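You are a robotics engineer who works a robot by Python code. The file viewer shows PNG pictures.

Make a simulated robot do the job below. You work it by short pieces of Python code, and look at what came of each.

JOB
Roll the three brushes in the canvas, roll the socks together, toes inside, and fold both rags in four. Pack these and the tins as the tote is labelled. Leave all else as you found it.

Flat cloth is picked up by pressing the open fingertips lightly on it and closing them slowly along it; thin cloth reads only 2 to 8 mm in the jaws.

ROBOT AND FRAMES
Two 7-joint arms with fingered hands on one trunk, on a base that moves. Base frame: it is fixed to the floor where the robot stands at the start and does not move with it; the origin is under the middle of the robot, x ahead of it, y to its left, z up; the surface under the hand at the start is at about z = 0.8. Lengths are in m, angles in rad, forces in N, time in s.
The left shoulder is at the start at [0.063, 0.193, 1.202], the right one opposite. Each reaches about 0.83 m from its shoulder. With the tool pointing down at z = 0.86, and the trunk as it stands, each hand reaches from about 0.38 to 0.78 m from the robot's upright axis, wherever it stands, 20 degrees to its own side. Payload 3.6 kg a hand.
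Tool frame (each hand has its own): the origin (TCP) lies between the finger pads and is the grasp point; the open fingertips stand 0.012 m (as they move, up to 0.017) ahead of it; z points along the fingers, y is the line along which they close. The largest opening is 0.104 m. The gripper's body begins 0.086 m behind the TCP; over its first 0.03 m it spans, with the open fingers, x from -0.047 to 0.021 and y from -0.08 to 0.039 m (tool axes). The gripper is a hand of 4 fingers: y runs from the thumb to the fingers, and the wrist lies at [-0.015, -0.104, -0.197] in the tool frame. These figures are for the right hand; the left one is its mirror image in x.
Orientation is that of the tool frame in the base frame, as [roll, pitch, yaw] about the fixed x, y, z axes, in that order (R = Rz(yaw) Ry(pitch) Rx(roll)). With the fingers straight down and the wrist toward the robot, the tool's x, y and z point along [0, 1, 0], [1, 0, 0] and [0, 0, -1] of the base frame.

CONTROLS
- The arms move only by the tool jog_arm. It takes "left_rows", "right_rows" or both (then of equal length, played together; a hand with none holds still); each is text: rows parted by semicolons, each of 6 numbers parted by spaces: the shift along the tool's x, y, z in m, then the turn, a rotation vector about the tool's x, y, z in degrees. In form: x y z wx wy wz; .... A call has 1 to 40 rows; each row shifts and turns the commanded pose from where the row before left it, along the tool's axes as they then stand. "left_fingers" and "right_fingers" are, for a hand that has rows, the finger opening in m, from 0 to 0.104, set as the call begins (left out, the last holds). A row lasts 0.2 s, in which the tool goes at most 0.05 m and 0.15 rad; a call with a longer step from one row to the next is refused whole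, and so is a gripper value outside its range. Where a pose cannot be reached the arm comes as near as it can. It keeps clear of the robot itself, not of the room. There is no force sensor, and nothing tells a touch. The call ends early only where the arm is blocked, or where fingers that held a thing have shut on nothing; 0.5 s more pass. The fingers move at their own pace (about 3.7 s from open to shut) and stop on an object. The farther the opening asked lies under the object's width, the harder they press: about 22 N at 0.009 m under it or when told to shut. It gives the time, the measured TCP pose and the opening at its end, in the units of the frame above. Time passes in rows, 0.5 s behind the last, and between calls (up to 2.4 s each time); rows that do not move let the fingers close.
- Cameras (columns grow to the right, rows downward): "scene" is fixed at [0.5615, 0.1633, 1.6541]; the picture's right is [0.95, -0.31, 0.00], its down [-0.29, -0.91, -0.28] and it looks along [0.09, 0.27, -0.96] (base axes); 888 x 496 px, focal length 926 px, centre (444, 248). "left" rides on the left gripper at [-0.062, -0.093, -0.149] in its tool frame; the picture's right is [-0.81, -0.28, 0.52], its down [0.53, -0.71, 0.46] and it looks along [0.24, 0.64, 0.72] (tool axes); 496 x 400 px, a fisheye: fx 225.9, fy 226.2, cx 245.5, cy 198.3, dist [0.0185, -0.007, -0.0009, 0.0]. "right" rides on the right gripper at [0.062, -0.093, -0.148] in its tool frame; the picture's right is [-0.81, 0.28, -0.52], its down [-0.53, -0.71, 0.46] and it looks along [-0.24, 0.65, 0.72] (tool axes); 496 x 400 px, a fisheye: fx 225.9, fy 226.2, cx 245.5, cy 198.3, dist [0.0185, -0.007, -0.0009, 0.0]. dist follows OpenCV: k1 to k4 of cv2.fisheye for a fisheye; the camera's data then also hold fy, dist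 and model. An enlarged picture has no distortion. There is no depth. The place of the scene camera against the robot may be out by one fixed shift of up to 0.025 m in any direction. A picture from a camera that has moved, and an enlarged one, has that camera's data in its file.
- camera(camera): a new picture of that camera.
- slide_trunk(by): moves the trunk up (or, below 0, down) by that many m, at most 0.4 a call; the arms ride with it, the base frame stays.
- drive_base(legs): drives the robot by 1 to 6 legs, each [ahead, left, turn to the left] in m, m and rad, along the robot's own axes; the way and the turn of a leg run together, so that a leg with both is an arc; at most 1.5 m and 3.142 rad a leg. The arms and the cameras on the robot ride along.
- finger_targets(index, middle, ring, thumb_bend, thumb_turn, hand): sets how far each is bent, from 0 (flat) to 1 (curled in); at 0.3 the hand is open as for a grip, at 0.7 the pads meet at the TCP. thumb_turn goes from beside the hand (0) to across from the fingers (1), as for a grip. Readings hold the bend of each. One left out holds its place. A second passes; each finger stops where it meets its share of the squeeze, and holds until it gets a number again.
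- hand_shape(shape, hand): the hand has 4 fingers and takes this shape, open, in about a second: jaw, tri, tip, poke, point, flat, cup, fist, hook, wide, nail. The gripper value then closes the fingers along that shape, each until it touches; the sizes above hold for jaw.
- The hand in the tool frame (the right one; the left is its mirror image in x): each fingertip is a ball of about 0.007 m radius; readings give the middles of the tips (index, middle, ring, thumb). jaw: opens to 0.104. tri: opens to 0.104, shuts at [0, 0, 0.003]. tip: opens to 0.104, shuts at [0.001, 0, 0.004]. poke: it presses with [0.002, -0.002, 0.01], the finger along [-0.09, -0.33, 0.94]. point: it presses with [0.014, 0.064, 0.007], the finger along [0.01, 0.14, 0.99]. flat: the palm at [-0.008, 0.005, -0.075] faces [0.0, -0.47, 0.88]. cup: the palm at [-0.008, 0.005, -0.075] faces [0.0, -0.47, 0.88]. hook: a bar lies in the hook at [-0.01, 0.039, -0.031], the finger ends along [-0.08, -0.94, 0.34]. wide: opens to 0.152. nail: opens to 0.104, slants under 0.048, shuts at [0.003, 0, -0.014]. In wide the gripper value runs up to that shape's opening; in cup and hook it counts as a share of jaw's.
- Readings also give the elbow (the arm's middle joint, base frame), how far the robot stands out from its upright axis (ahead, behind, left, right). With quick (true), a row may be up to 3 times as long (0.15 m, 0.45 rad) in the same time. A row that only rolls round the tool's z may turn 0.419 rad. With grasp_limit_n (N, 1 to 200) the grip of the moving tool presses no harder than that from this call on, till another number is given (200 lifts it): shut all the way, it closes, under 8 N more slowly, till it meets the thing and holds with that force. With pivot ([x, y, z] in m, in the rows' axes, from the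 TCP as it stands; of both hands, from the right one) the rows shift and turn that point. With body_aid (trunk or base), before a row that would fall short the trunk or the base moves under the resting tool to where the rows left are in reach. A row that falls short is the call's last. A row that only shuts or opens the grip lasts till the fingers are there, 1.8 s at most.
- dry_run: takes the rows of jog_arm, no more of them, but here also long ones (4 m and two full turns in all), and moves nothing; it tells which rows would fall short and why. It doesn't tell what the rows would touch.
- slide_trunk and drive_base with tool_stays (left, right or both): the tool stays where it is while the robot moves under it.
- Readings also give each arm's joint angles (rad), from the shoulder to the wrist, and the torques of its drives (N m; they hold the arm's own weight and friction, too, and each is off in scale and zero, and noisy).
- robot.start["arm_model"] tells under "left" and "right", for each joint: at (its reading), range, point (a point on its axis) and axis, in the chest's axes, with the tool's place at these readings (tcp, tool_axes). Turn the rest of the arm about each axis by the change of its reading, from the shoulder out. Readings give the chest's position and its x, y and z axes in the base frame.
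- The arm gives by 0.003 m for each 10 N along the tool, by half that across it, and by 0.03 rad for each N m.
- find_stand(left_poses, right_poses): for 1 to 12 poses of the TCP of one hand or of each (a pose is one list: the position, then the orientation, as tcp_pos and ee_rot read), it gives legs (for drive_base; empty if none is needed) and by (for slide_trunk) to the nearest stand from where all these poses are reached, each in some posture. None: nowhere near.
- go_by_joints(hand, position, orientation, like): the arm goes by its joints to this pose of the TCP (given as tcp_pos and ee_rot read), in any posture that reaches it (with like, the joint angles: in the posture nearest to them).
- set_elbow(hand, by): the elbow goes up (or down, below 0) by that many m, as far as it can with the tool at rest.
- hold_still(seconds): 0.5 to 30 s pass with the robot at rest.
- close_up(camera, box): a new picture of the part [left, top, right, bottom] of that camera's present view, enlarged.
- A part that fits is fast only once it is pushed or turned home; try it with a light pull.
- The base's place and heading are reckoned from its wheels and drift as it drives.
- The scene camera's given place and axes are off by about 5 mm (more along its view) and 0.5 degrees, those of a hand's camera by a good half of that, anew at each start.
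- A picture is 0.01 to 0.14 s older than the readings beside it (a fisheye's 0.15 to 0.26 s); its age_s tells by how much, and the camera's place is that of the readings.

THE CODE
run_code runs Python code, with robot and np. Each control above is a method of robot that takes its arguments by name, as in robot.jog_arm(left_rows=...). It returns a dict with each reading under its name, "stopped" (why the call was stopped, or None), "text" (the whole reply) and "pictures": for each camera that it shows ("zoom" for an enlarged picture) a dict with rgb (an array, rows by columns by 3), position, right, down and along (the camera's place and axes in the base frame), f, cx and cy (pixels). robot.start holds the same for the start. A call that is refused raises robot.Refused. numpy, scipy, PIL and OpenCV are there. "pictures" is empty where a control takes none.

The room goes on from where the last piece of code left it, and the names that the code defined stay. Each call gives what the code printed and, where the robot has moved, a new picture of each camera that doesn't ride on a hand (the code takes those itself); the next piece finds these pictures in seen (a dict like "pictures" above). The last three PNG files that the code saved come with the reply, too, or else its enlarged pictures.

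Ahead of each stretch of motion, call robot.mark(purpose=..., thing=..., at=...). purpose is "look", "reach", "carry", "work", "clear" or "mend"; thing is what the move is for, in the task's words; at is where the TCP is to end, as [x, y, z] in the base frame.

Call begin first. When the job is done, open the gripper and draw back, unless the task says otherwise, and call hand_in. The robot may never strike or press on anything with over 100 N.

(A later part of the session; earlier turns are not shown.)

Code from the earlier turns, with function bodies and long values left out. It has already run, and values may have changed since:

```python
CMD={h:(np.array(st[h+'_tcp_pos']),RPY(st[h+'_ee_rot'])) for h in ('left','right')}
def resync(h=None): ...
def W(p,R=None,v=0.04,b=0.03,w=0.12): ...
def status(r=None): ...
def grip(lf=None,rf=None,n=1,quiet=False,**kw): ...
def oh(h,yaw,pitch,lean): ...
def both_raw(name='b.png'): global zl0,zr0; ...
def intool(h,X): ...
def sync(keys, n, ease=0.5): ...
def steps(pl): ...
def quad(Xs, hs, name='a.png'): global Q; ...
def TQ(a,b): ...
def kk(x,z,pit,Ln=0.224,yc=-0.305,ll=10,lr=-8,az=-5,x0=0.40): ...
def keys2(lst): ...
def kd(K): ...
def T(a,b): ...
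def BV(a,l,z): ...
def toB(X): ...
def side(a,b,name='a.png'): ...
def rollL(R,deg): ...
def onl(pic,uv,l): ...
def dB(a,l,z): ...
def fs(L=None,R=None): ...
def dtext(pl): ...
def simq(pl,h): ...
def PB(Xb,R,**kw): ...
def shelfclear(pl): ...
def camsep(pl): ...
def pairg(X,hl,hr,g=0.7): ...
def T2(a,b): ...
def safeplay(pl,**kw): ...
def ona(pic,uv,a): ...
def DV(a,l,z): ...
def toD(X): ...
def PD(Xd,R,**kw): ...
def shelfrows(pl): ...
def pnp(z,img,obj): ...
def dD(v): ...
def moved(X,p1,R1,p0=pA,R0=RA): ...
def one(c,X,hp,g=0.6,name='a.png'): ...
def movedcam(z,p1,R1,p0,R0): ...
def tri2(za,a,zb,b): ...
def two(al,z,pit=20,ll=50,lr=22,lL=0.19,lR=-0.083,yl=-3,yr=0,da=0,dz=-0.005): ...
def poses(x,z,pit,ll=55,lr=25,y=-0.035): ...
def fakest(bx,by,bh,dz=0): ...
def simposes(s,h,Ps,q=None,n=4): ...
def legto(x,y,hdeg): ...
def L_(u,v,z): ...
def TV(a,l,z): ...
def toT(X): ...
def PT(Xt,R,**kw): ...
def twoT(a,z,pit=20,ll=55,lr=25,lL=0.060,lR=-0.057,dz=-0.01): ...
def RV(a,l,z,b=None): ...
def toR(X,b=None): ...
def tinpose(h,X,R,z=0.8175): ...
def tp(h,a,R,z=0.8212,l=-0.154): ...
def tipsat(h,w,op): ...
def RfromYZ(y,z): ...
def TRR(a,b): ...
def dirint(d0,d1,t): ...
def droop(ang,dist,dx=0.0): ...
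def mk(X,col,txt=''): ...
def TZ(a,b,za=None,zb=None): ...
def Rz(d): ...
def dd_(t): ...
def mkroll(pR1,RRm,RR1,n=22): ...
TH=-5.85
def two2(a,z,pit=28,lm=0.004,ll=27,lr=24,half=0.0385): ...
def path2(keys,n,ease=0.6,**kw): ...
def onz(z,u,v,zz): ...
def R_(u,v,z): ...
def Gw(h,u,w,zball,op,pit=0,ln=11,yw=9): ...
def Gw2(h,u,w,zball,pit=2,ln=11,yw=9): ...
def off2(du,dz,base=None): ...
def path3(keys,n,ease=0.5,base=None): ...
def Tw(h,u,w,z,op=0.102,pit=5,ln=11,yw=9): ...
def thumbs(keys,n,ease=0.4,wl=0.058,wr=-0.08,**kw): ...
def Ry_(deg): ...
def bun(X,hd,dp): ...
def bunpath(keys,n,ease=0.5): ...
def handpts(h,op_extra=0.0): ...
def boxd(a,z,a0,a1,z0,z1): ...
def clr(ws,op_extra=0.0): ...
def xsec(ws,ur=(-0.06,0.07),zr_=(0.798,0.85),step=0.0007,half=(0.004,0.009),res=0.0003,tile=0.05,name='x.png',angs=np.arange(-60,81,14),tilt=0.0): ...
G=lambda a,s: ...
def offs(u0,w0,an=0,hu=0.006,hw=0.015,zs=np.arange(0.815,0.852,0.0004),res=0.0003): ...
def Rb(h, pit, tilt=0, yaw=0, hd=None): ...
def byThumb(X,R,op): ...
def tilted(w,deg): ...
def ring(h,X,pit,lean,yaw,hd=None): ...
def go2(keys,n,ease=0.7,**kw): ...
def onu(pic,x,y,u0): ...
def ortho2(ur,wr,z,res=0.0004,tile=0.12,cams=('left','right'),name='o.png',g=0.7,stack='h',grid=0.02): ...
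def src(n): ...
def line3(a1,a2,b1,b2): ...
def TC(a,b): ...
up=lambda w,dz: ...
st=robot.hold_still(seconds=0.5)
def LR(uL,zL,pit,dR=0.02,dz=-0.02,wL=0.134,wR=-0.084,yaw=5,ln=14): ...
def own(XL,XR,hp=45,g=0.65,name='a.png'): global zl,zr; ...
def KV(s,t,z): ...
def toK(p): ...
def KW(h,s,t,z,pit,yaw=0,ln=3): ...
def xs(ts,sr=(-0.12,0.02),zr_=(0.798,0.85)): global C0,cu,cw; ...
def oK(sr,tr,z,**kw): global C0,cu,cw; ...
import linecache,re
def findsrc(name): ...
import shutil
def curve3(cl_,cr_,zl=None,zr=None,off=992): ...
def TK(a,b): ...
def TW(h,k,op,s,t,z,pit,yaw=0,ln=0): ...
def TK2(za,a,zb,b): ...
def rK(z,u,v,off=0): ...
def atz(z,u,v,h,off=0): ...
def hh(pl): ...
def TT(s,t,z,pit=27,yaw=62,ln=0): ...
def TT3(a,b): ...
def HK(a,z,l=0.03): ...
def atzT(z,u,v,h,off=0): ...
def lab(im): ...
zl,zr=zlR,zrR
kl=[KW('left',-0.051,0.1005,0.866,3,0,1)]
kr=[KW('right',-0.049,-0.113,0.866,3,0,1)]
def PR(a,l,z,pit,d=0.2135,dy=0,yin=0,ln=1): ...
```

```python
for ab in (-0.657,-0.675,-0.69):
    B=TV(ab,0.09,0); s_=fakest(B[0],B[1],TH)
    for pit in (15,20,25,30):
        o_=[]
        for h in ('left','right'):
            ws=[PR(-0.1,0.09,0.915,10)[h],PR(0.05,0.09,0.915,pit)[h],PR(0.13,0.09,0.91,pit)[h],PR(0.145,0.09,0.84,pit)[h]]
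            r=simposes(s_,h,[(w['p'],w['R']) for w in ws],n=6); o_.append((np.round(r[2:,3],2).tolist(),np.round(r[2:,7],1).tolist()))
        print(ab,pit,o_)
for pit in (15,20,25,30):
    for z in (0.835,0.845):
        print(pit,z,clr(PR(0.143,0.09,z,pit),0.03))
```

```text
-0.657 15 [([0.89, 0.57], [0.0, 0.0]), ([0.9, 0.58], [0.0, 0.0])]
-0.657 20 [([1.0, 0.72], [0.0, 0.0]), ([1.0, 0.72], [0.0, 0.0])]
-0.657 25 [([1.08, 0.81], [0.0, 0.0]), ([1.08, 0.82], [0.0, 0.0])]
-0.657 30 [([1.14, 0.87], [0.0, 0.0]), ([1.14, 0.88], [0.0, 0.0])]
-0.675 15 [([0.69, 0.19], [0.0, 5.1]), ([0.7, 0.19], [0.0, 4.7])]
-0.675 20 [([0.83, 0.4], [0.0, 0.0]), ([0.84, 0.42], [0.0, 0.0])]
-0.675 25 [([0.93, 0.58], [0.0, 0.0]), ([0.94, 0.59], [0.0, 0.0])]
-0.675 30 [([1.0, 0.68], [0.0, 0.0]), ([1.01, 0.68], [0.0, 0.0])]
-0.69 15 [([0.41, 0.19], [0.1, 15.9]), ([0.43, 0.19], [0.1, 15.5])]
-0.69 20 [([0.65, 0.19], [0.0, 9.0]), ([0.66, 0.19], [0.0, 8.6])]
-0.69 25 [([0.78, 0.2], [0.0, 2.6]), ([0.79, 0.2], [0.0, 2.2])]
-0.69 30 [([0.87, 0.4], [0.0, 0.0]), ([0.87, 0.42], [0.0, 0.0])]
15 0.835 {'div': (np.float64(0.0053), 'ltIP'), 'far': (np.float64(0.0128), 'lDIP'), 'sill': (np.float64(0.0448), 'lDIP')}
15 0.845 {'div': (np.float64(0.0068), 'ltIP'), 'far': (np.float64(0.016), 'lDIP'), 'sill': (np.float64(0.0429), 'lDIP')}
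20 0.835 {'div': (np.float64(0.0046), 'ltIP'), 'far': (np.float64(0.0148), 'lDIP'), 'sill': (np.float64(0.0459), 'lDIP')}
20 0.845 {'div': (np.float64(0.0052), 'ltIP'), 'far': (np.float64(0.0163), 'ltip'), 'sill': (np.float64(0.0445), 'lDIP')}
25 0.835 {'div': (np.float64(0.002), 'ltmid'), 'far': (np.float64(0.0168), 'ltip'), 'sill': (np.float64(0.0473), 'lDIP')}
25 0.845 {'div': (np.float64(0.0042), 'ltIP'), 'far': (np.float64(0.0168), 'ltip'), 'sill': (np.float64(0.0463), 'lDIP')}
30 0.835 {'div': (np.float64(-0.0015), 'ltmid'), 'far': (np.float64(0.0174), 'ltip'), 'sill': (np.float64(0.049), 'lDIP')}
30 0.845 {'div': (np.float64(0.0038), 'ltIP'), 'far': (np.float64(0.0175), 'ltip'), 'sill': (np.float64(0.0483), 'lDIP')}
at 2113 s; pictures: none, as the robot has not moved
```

```python
w1=PR(-0.335,0.022,0.895,5,dy=-3.5); w2=PR(-0.31,0.03,0.918,9)
keys={h:[w1[h],w2[h]] for h in w1}
robot.mark(purpose='carry',thing='canvas roll',at=TV(0.143,0.09,0.845).tolist())
ok=go2(keys,10,0.6)
if ok:
    B=TV(-0.665,0.09,0)
    st=robot.drive_base(legs=[legto(B[0],B[1],TH)]); print(st['stopped']); resync(); status()
both_raw()
print(toT(CMD['left'][0]),toT(CMD['right'][0]))
```

```text
left: p=[0.4752 0.1117 0.9182] err=[ 0.7 -0.4  0.2]mm 0.2deg open=0.0 q=[ 1.79  0.72 -1.28  1.97  0.63 -1.4   1.2 ]
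right: p=[ 0.4525 -0.1016  0.918 ] err=[-0.2 -1.3  0. ]mm 0.3deg open=0.0006 q=[ 2.28  0.74 -1.89  1.98  0.78 -1.14  1.52]
t 2115.1 stopped None chest [-0.0566, 0.0598, 1.1395] base [-0.1144, 0.0663, -0.1]
None
left: p=[0.7094 0.1458 0.9179] err=[0. 0. 0.]mm 0.0deg open=0.0 q=[ 1.79  0.72 -1.29  1.97  0.63 -1.4   1.21]
right: p=[ 0.686  -0.067   0.9181] err=[0. 0. 0.]mm 0.0deg open=0.0006 q=[ 2.28  0.74 -1.9   1.98  0.78 -1.14  1.52]
t 2121.1 stopped None chest [0.1778, 0.0967, 1.1395] base [0.1145, 0.1052, -0.1]
[-0.0797  0.1943  0.9179] [-0.0813 -0.0198  0.9181]
at 2121 s; pictures: scene, b.png
```

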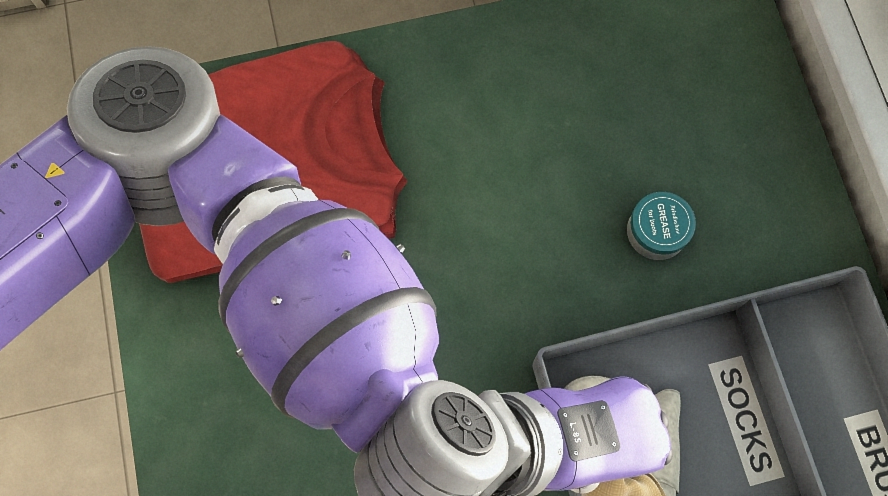

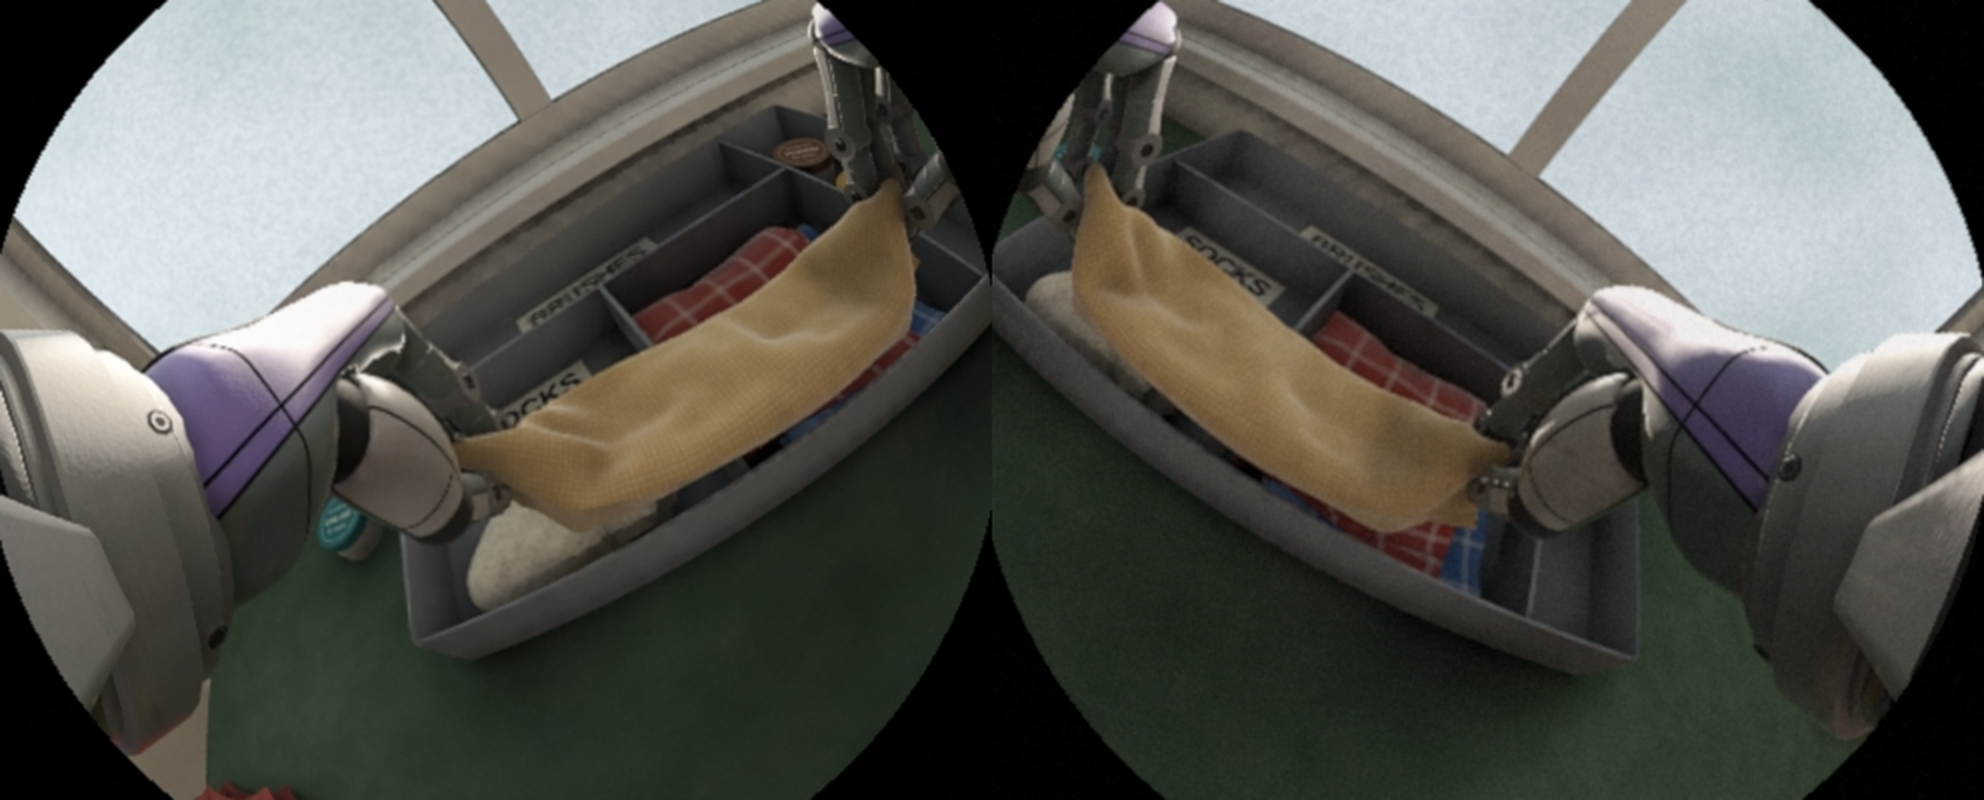

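```python
pairg(TV(0.14,0.09,0.84),95,95,0.65)
```

```text
right pic starts at col 992 (992, 992, 3) (992, 992, 3)
at 2121 s; pictures: a.png
```

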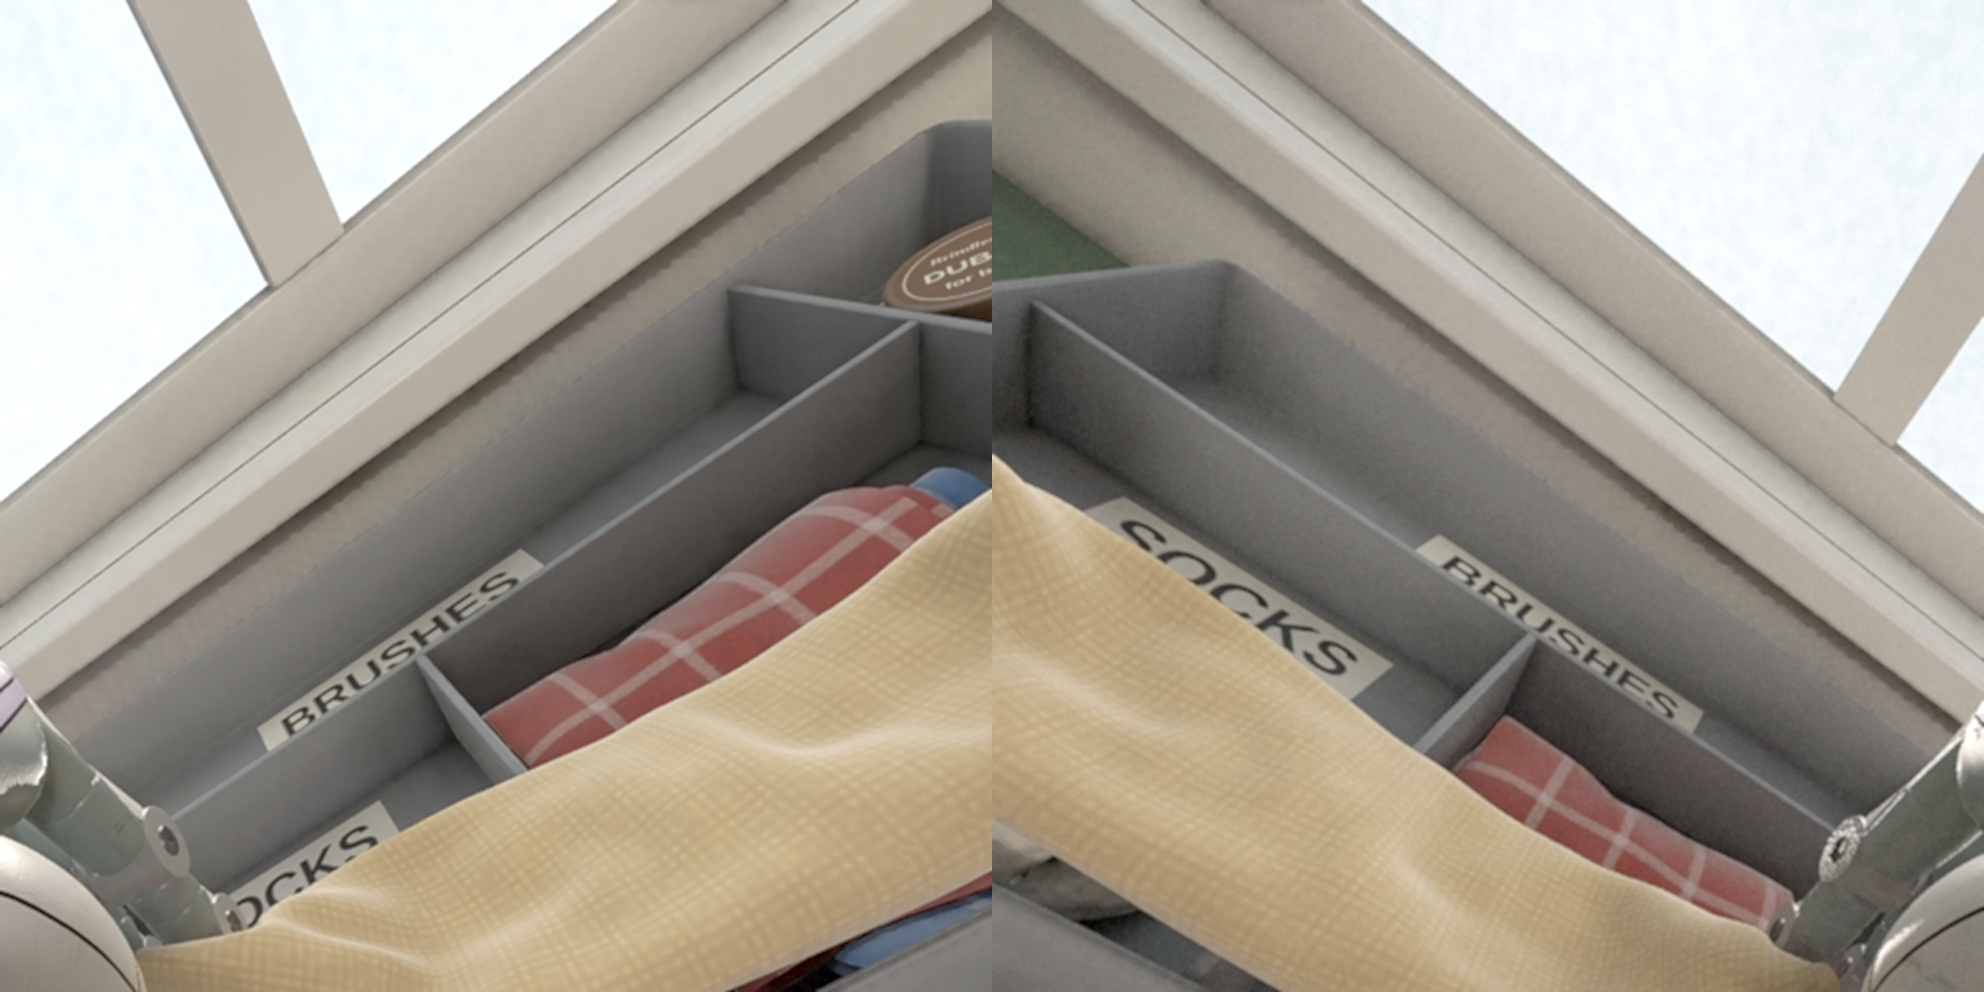

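```python
print('junction'); J=TT3((419,654),(1534,634))
print('label far corners'); TT3((257,727),(1440,534)); TT3((523,550),(1703,712))
for h in (J[2],):
    print('cross divider',[np.round(atzT(zl,u,v,h),4).tolist() for u,v in [(180,810),(419,654),(700,465),(915,322)]],[np.round(atzT(zr,u,v,h,992),4).tolist() for u,v in [(1034,303),(1300,480),(1534,634),(1830,825)]])
    print('far junction',np.round(atzT(zl,732,288,h),4))
print('far rim',[np.round(atzT(zl,u,v,J[2]+0.004),4).tolist() for u,v in [(100,715),(500,430),(925,130)]],[np.round(atzT(zr,u,v,J[2]+0.004,992),4).tolist() for u,v in [(1230,265),(1600,505),(1920,735)]])
print('floor corner',np.round(atzT(zl,738,392,0.805),4),np.round(atzT(zr,1215,378,0.805,992),4),np.round(atzT(zr,1031,425,0.805,992),4),np.round(atzT(zl,921,441,0.805),4))
print('sill lower edge',[np.round(atzT(zl,u,v,0.868),4).tolist() for u,v in [(50,692),(500,365),(970,20)]])
```

```text
junction
[0.0868 0.0984 0.8538] [0.0003 0.0003]
label far corners
[0.1795 0.176  0.8074] [0.0003 0.0003]
[0.176  0.0227 0.809 ] [0.001 0.001]
cross divider [[0.0885, 0.2125, 0.8538], [0.0864, 0.0985, 0.8538], [0.0873, -0.0165, 0.8538], [0.0871, -0.0922, 0.8538]] [[0.0864, 0.2895, 0.8538], [0.0864, 0.1946, 0.8538], [0.0874, 0.0985, 0.8538], [0.0912, -0.0456, 0.8538]]
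far junction [ 0.1821 -0.0936  0.8538]
far rim [[0.1948, 0.2392, 0.8578], [0.1926, 0.0084, 0.8578], [0.1887, -0.179, 0.8578]] [[0.1842, 0.2914, 0.8578], [0.2048, 0.1191, 0.8578], [0.2055, -0.0824, 0.8578]]
floor corner [ 0.1889 -0.0933  0.805 ] [0.1863 0.2935 0.805 ] [0.0882 0.2933 0.805 ] [ 0.0902 -0.096   0.805 ]
sill lower edge [[0.2324, 0.2618, 0.868], [0.2267, -0.0125, 0.868], [0.2249, -0.2272, 0.868]]
at 2121 s; pictures: none, as the robot has not moved
```

```python
OBS={'div':(0.086,0.091,0.8,0.853),'far':(0.186,0.193,0.8,0.856),'sill':(0.212,0.3,0.868,0.902)}
for z in (0.83,0.838): print(z,clr(PR(0.142,0.098,z,17),0.03))
ws=[PR(0.02,0.093,0.918,13),PR(0.11,0.098,0.916,16),PR(0.136,0.098,0.900,17),PR(0.137,0.098,0.88,17)]
keys={h:[w[h] for w in ws] for h in ('left','right')}
pl=sync(keys,22,0.7); print(dtext(pl),clr(ws[2]),dtext(sync({h:[w[h] for w in ws+[PR(0.142,0.098,0.83,17)]] for h in keys},22,0.7)))
robot.mark(purpose='carry',thing='canvas roll',at=TV(0.142,0.098,0.835).tolist())
go2(keys,22,0.7)
both_raw(); own(TV(0.14,0.17,0.86),TV(0.14,0.03,0.86),90,0.7)
```

```text
0.83 {'div': (np.float64(0.0071), 'ltmid'), 'far': (np.float64(0.0104), 'lDIP'), 'sill': (np.float64(0.0403), 'lDIP')}
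0.838 {'div': (np.float64(0.01), 'ltIP'), 'far': (np.float64(0.0104), 'lDIP'), 'sill': (np.float64(0.0377), 'lDIP')}
['every row is in reach'] {'div': (np.float64(0.0533), 'lttip'), 'far': (np.float64(0.0514), 'ltip'), 'sill': (np.float64(0.0579), 'lDIP')} ['every row is in reach']
left: p=[0.9264 0.1344 0.8799] err=[ 0.3  0.3 -0.1]mm 0.3deg open=0.0 q=[ 1.84  0.25 -1.25  0.78  0.64 -0.76  0.76]
right: p=[ 0.9048 -0.0785  0.8791] err=[ 0.5 -0.3 -0.9]mm 0.3deg open=0.0006 q=[ 2.04  0.22 -1.83  0.77  0.95 -0.61  1.03]
t 2126.0 stopped None chest [0.1784, 0.0968, 1.1397] base [0.1146, 0.1052, -0.1]
at 2126 s; pictures: scene, b.png, a.png
```

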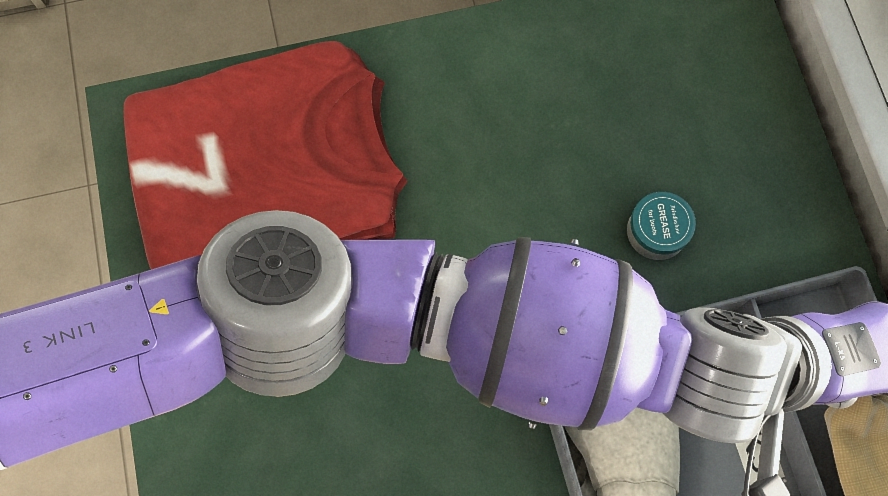

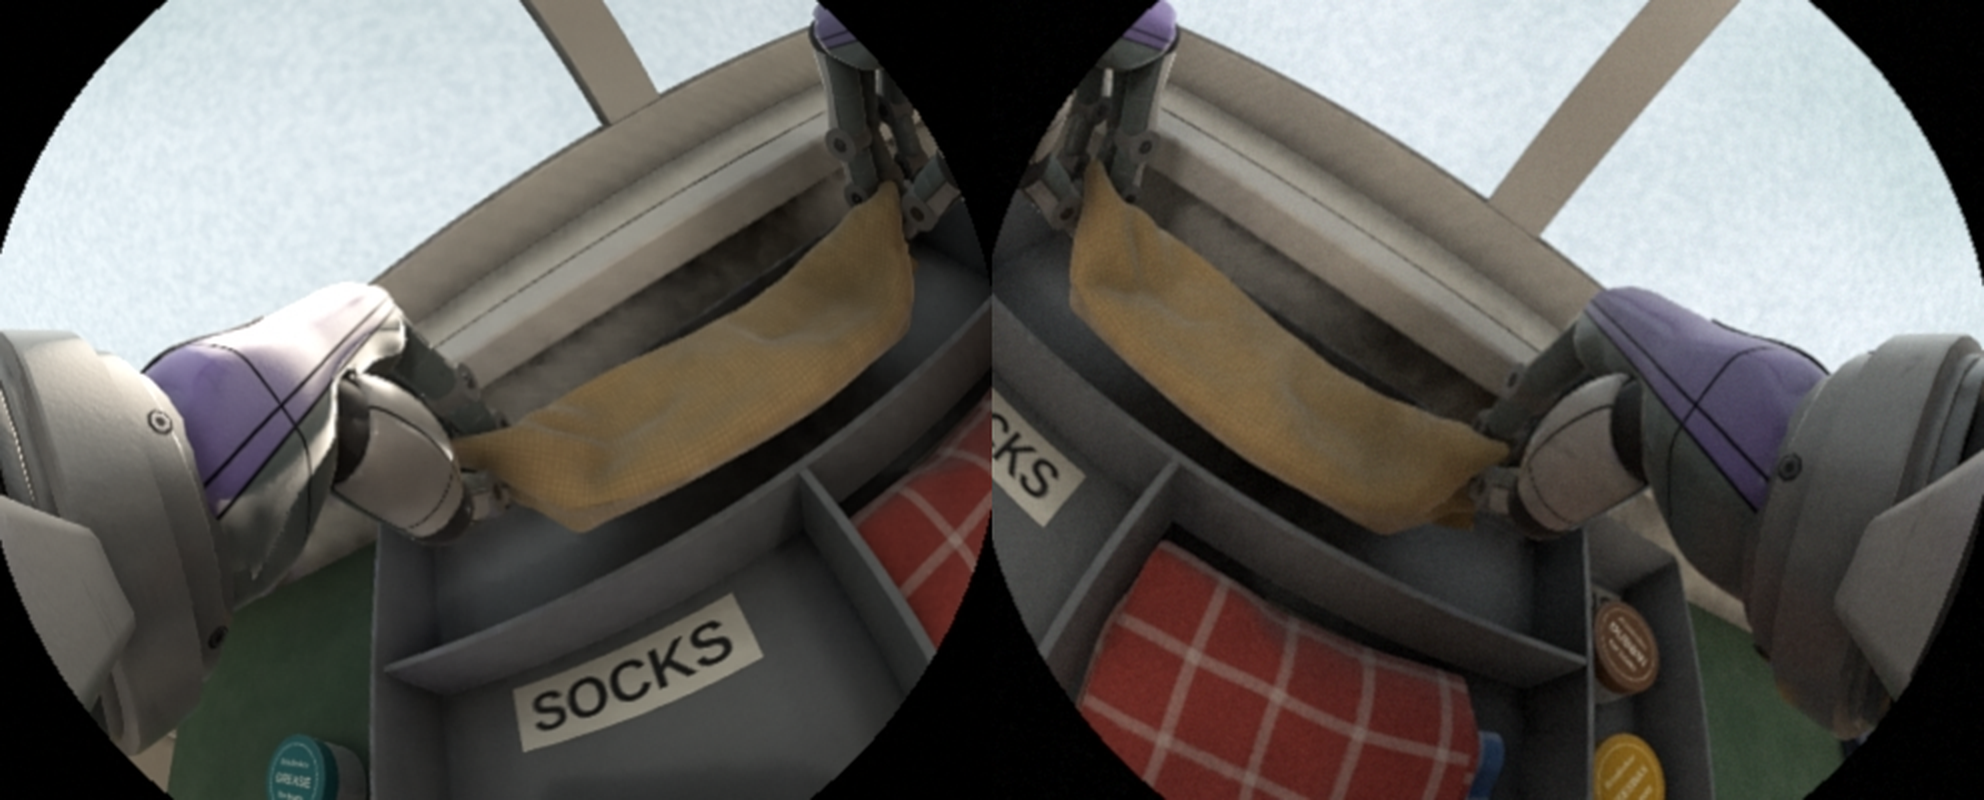

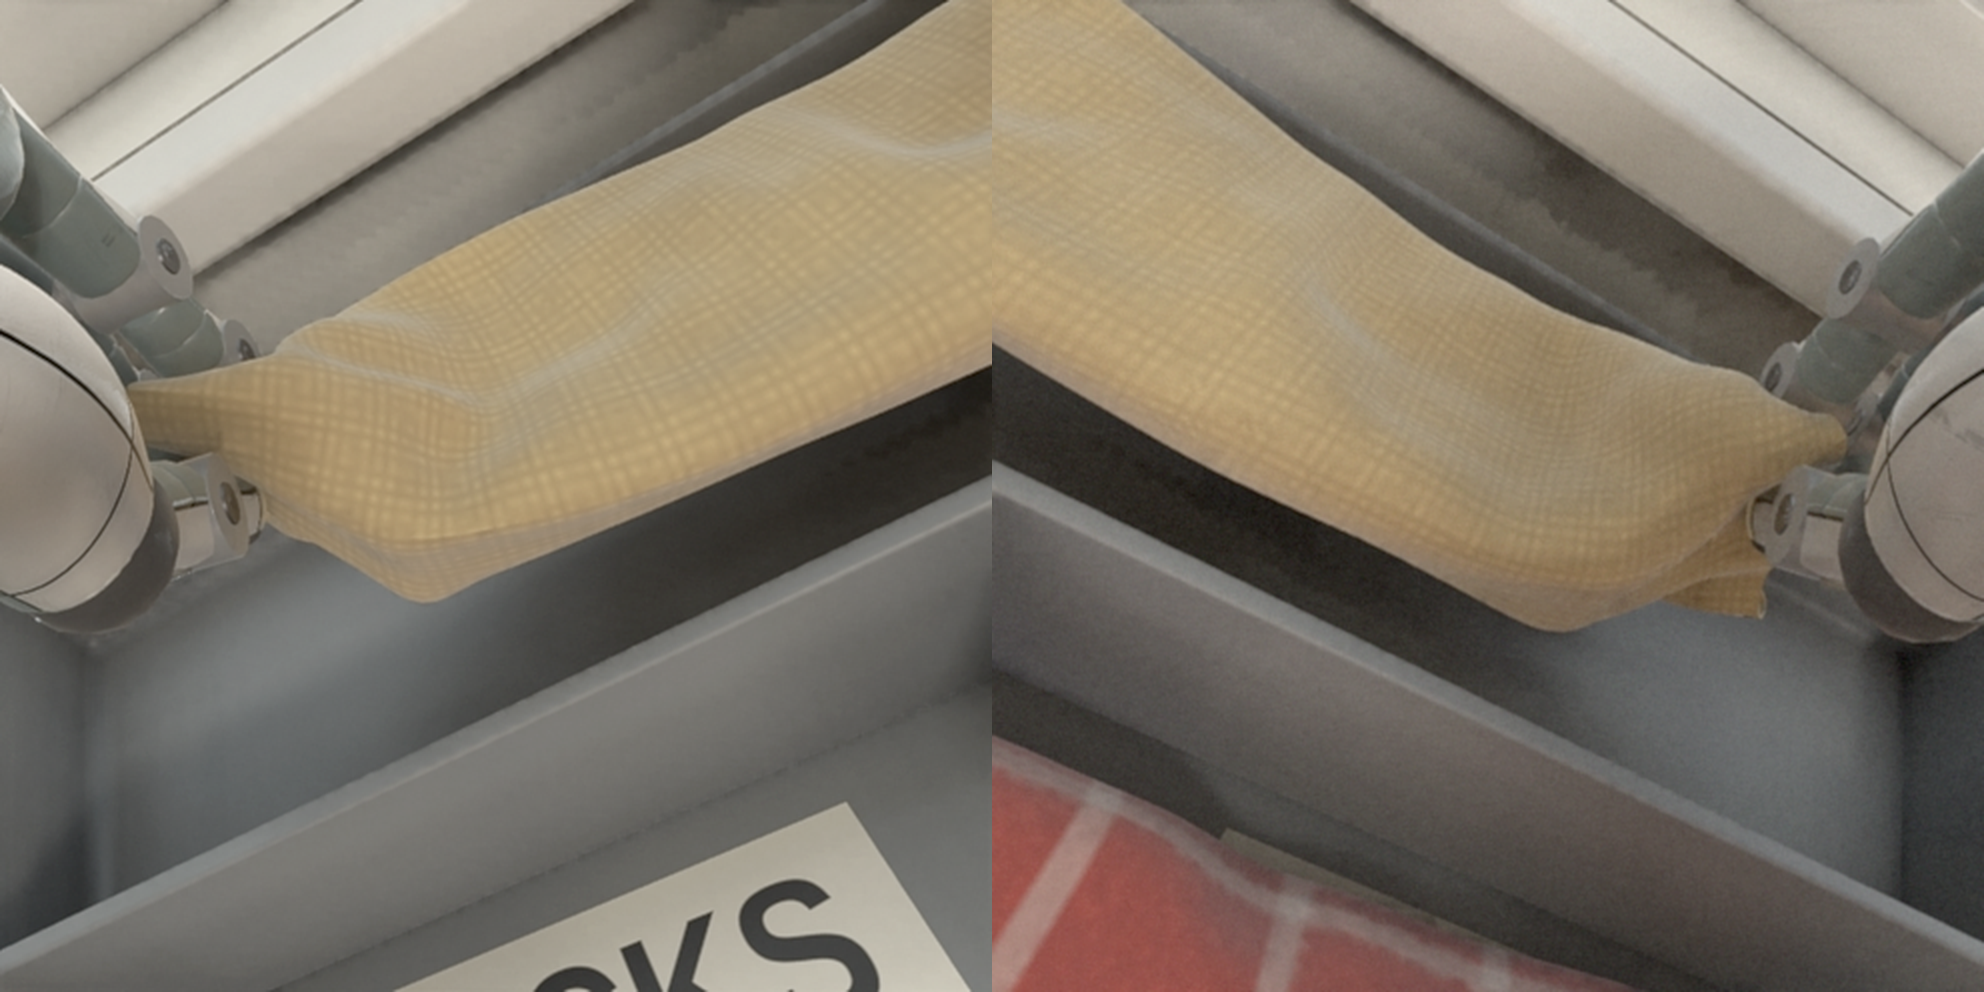

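```python
print([np.round(atzT(zl,u,v,0.858),4).tolist() for u,v in [(430,600),(700,478),(985,368)]],[np.round(atzT(zr,u,v,0.858,992),4).tolist() for u,v in [(1000,348),(1300,510),(1560,630)]])
print('divider',[np.round(atzT(zl,u,v,0.853),4).tolist() for u,v in [(10,945),(500,705),(985,482)]],[np.round(atzT(zr,u,v,0.853,992),4).tolist() for u,v in [(1000,465),(1500,725),(1970,965)]])
ws=[PR(0.131,0.098,0.866,16),PR(0.131,0.098,0.852,15.5),PR(0.139,0.098,0.841,15.5),PR(0.143,0.098,0.831,16,d=0.219)]
keys={h:[w[h] for w in ws] for h in ('left','right')}
print([clr(w)['div'] for w in ws])
robot.mark(purpose='carry',thing='canvas roll',at=TV(0.143,0.098,0.831).tolist())
go2(keys,16,0.6)
both_raw(); own(TV(0.14,0.17,0.83),TV(0.14,0.03,0.83),90,0.7)
```

```text
[[0.1108, 0.1809, 0.858], [0.1081, 0.1342, 0.858], [0.1031, 0.0943, 0.858]] [[0.1047, 0.109, 0.858], [0.1038, 0.0624, 0.858], [0.1064, 0.0175, 0.858]]
divider [[0.091, 0.2744, 0.853], [0.0921, 0.1774, 0.853], [0.0911, 0.1041, 0.853]] [[0.0919, 0.0984, 0.853], [0.09, 0.0198, 0.853], [0.0885, -0.0741, 0.853]]
[(np.float64(0.0255), 'ltIP'), (np.float64(0.0169), 'ltIP'), (np.float64(0.0216), 'ltmid'), (np.float64(0.0192), 'ltMCP')]
left: p=[0.9324 0.1368 0.8304] err=[ 0.1  0.5 -0.6]mm 0.3deg open=0.0 q=[ 1.8   0.15 -1.29  0.54  0.71 -0.6   0.67]
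right: p=[ 0.9105 -0.0818  0.8312] err=[ 0.5 -0.2  0.2]mm 0.2deg open=0.0006 q=[ 1.93  0.12 -1.79  0.51  1.04 -0.5   0.85]
t 2129.7 stopped None chest [0.1783, 0.0969, 1.1395] base [0.1146, 0.1052, -0.1]
at 2130 s; pictures: scene, b.png, a.png
```

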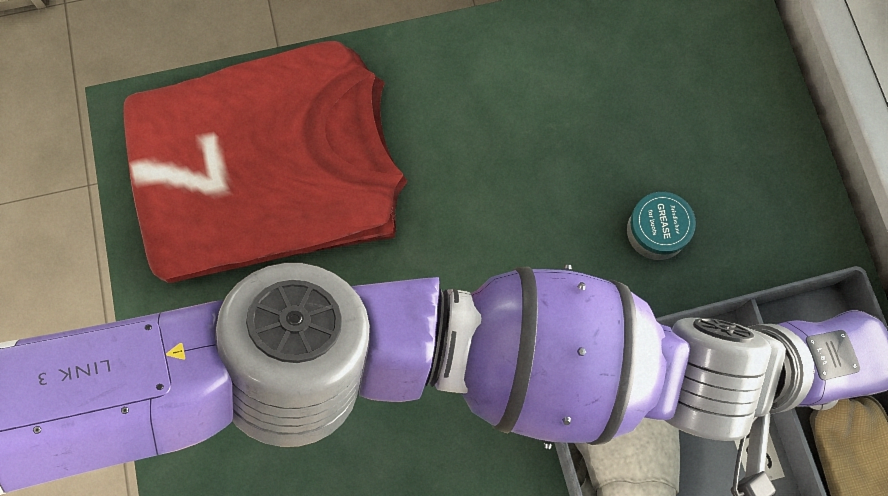

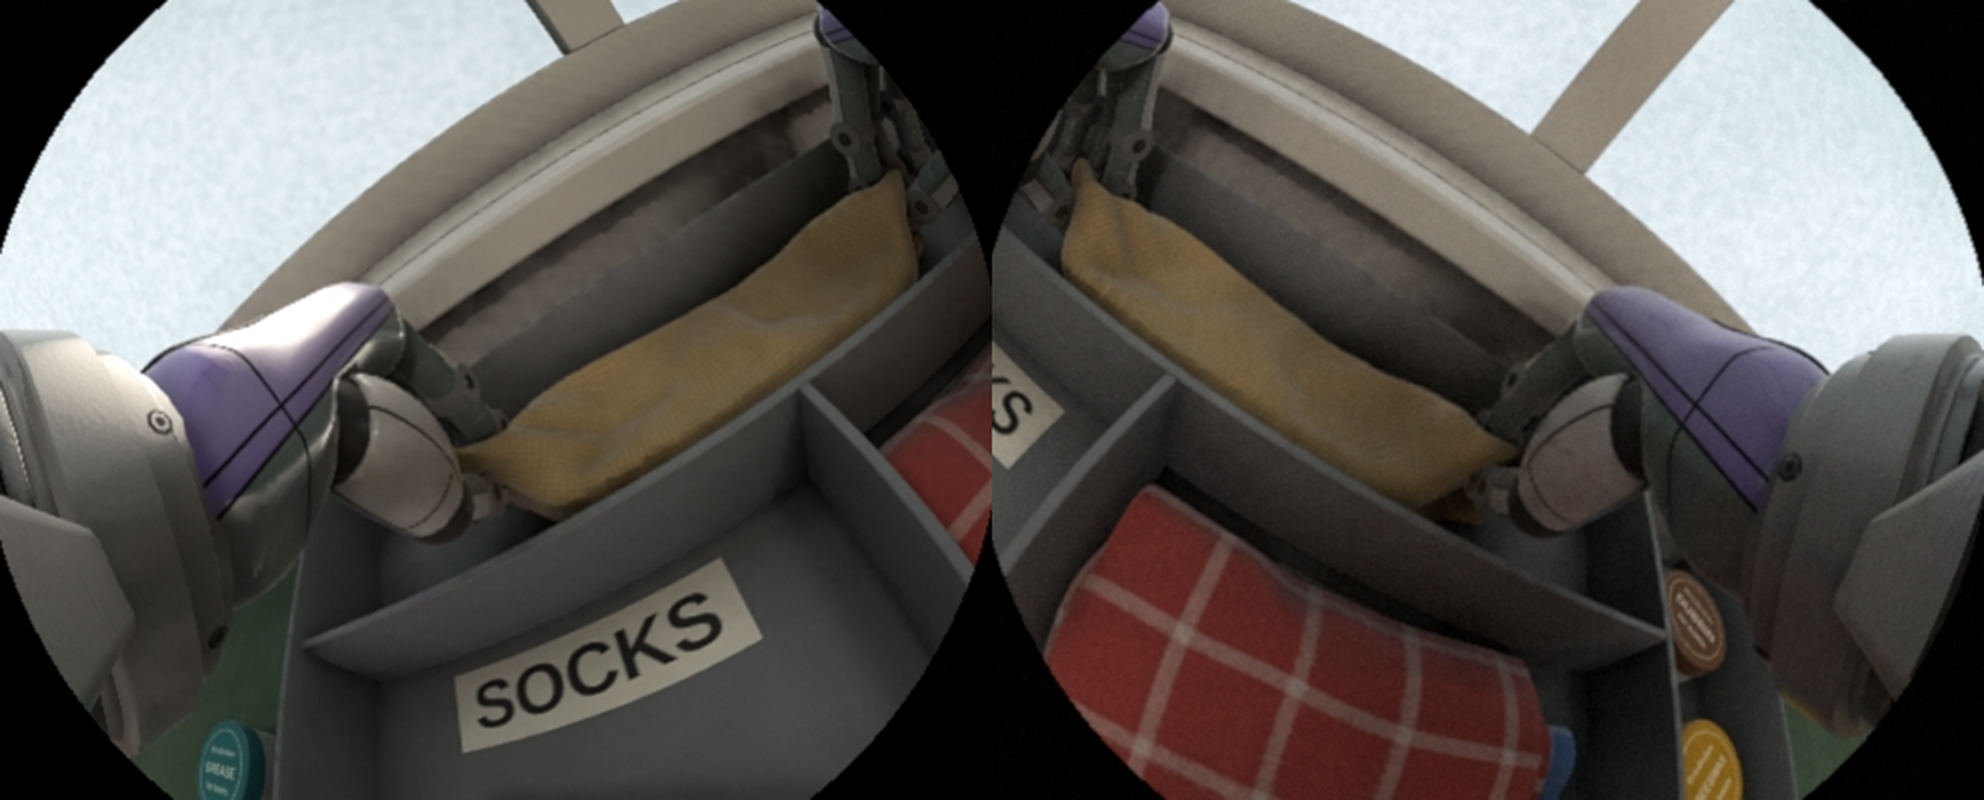

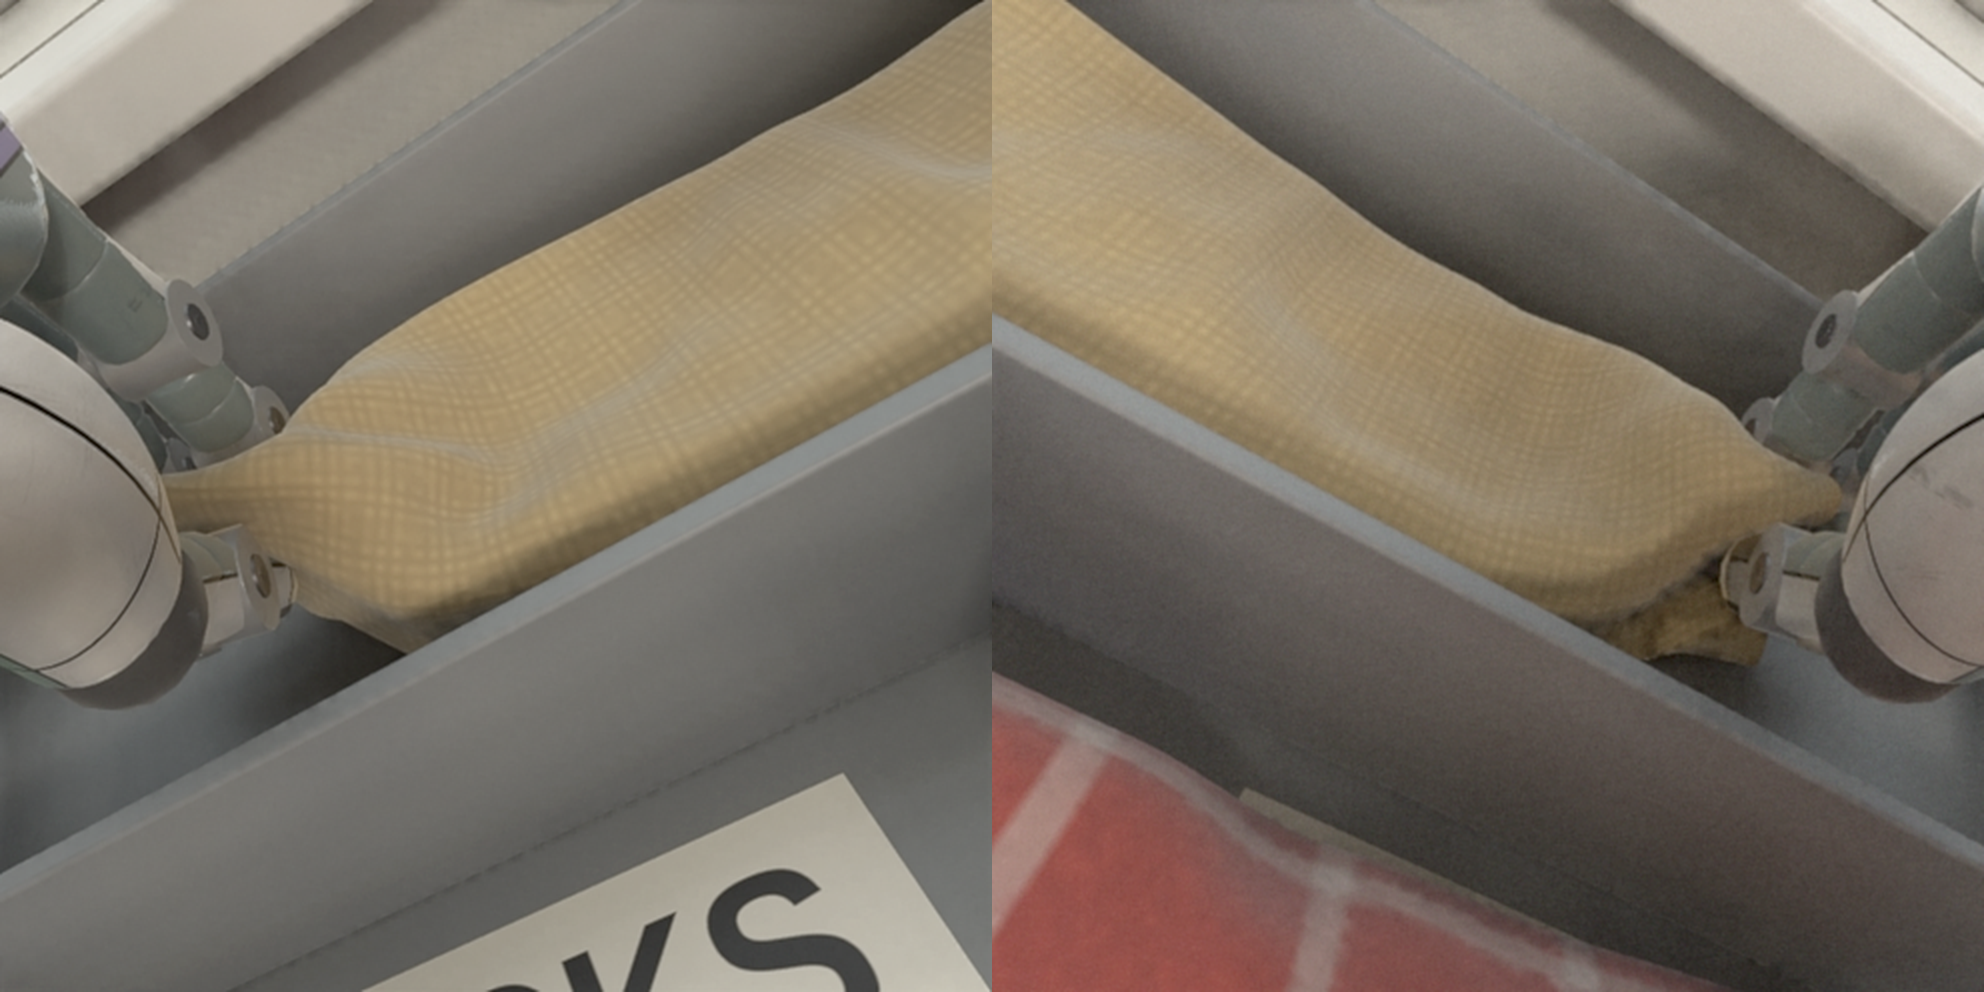

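```python
w=PR(0.142,0.098,0.830,16,d=0.221)
robot.mark(purpose='clear',thing='canvas roll',at=TV(0.12,0.098,0.92).tolist())
try: go2({h:[w[h]] for h in w},6,0.6,lf=0.026,rf=0.026)
except RuntimeError: pass
print(clr(w))
ws=[PR(0.141,0.098,0.838,16,d=0.25),PR(0.139,0.098,0.868,16,d=0.268),PR(0.13,0.098,0.905,14,d=0.27)]
keys={h:[w[h] for w in ws] for h in ('left','right')}
go2(keys,12,0.6)
both_raw(); own(TV(0.14,0.16,0.83),TV(0.14,0.03,0.83),85,0.7)
```

```text
left: p=[0.9315 0.1373 0.8301] err=[ 0.1 -0.1  0.1]mm 0.5deg open=0.0258 q=[ 1.8   0.16 -1.29  0.55  0.7  -0.61  0.68]
right: p=[ 0.9095 -0.0824  0.8302] err=[0.6 0.1 0.2]mm 0.4deg open=0.025 q=[ 1.93  0.12 -1.79  0.52  1.03 -0.5   0.86]
t 2132.0 stopped None chest [0.1784, 0.0969, 1.1395] base [0.1146, 0.1052, -0.1]
{'div': (np.float64(0.0021), 'ltmid'), 'far': (np.float64(0.0117), 'lDIP'), 'sill': (np.float64(0.038), 'lPIP')}
left: p=[0.9229 0.1632 0.9054] err=[0.9 0.2 0.4]mm 0.4deg open=0.0267 q=[ 1.88  0.33 -1.24  0.84  0.76 -0.83  0.66]
right: p=[ 0.8949 -0.1059  0.9052] err=[ 0.4 -0.3  0.2]mm 0.2deg open=0.0265 q=[ 2.11  0.31 -1.84  0.84  1.1  -0.65  0.9 ]
t 2135.0 stopped None chest [0.1783, 0.0967, 1.1401] base [0.1146, 0.1052, -0.1]
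at 2135 s; pictures: scene, b.png, a.png
```

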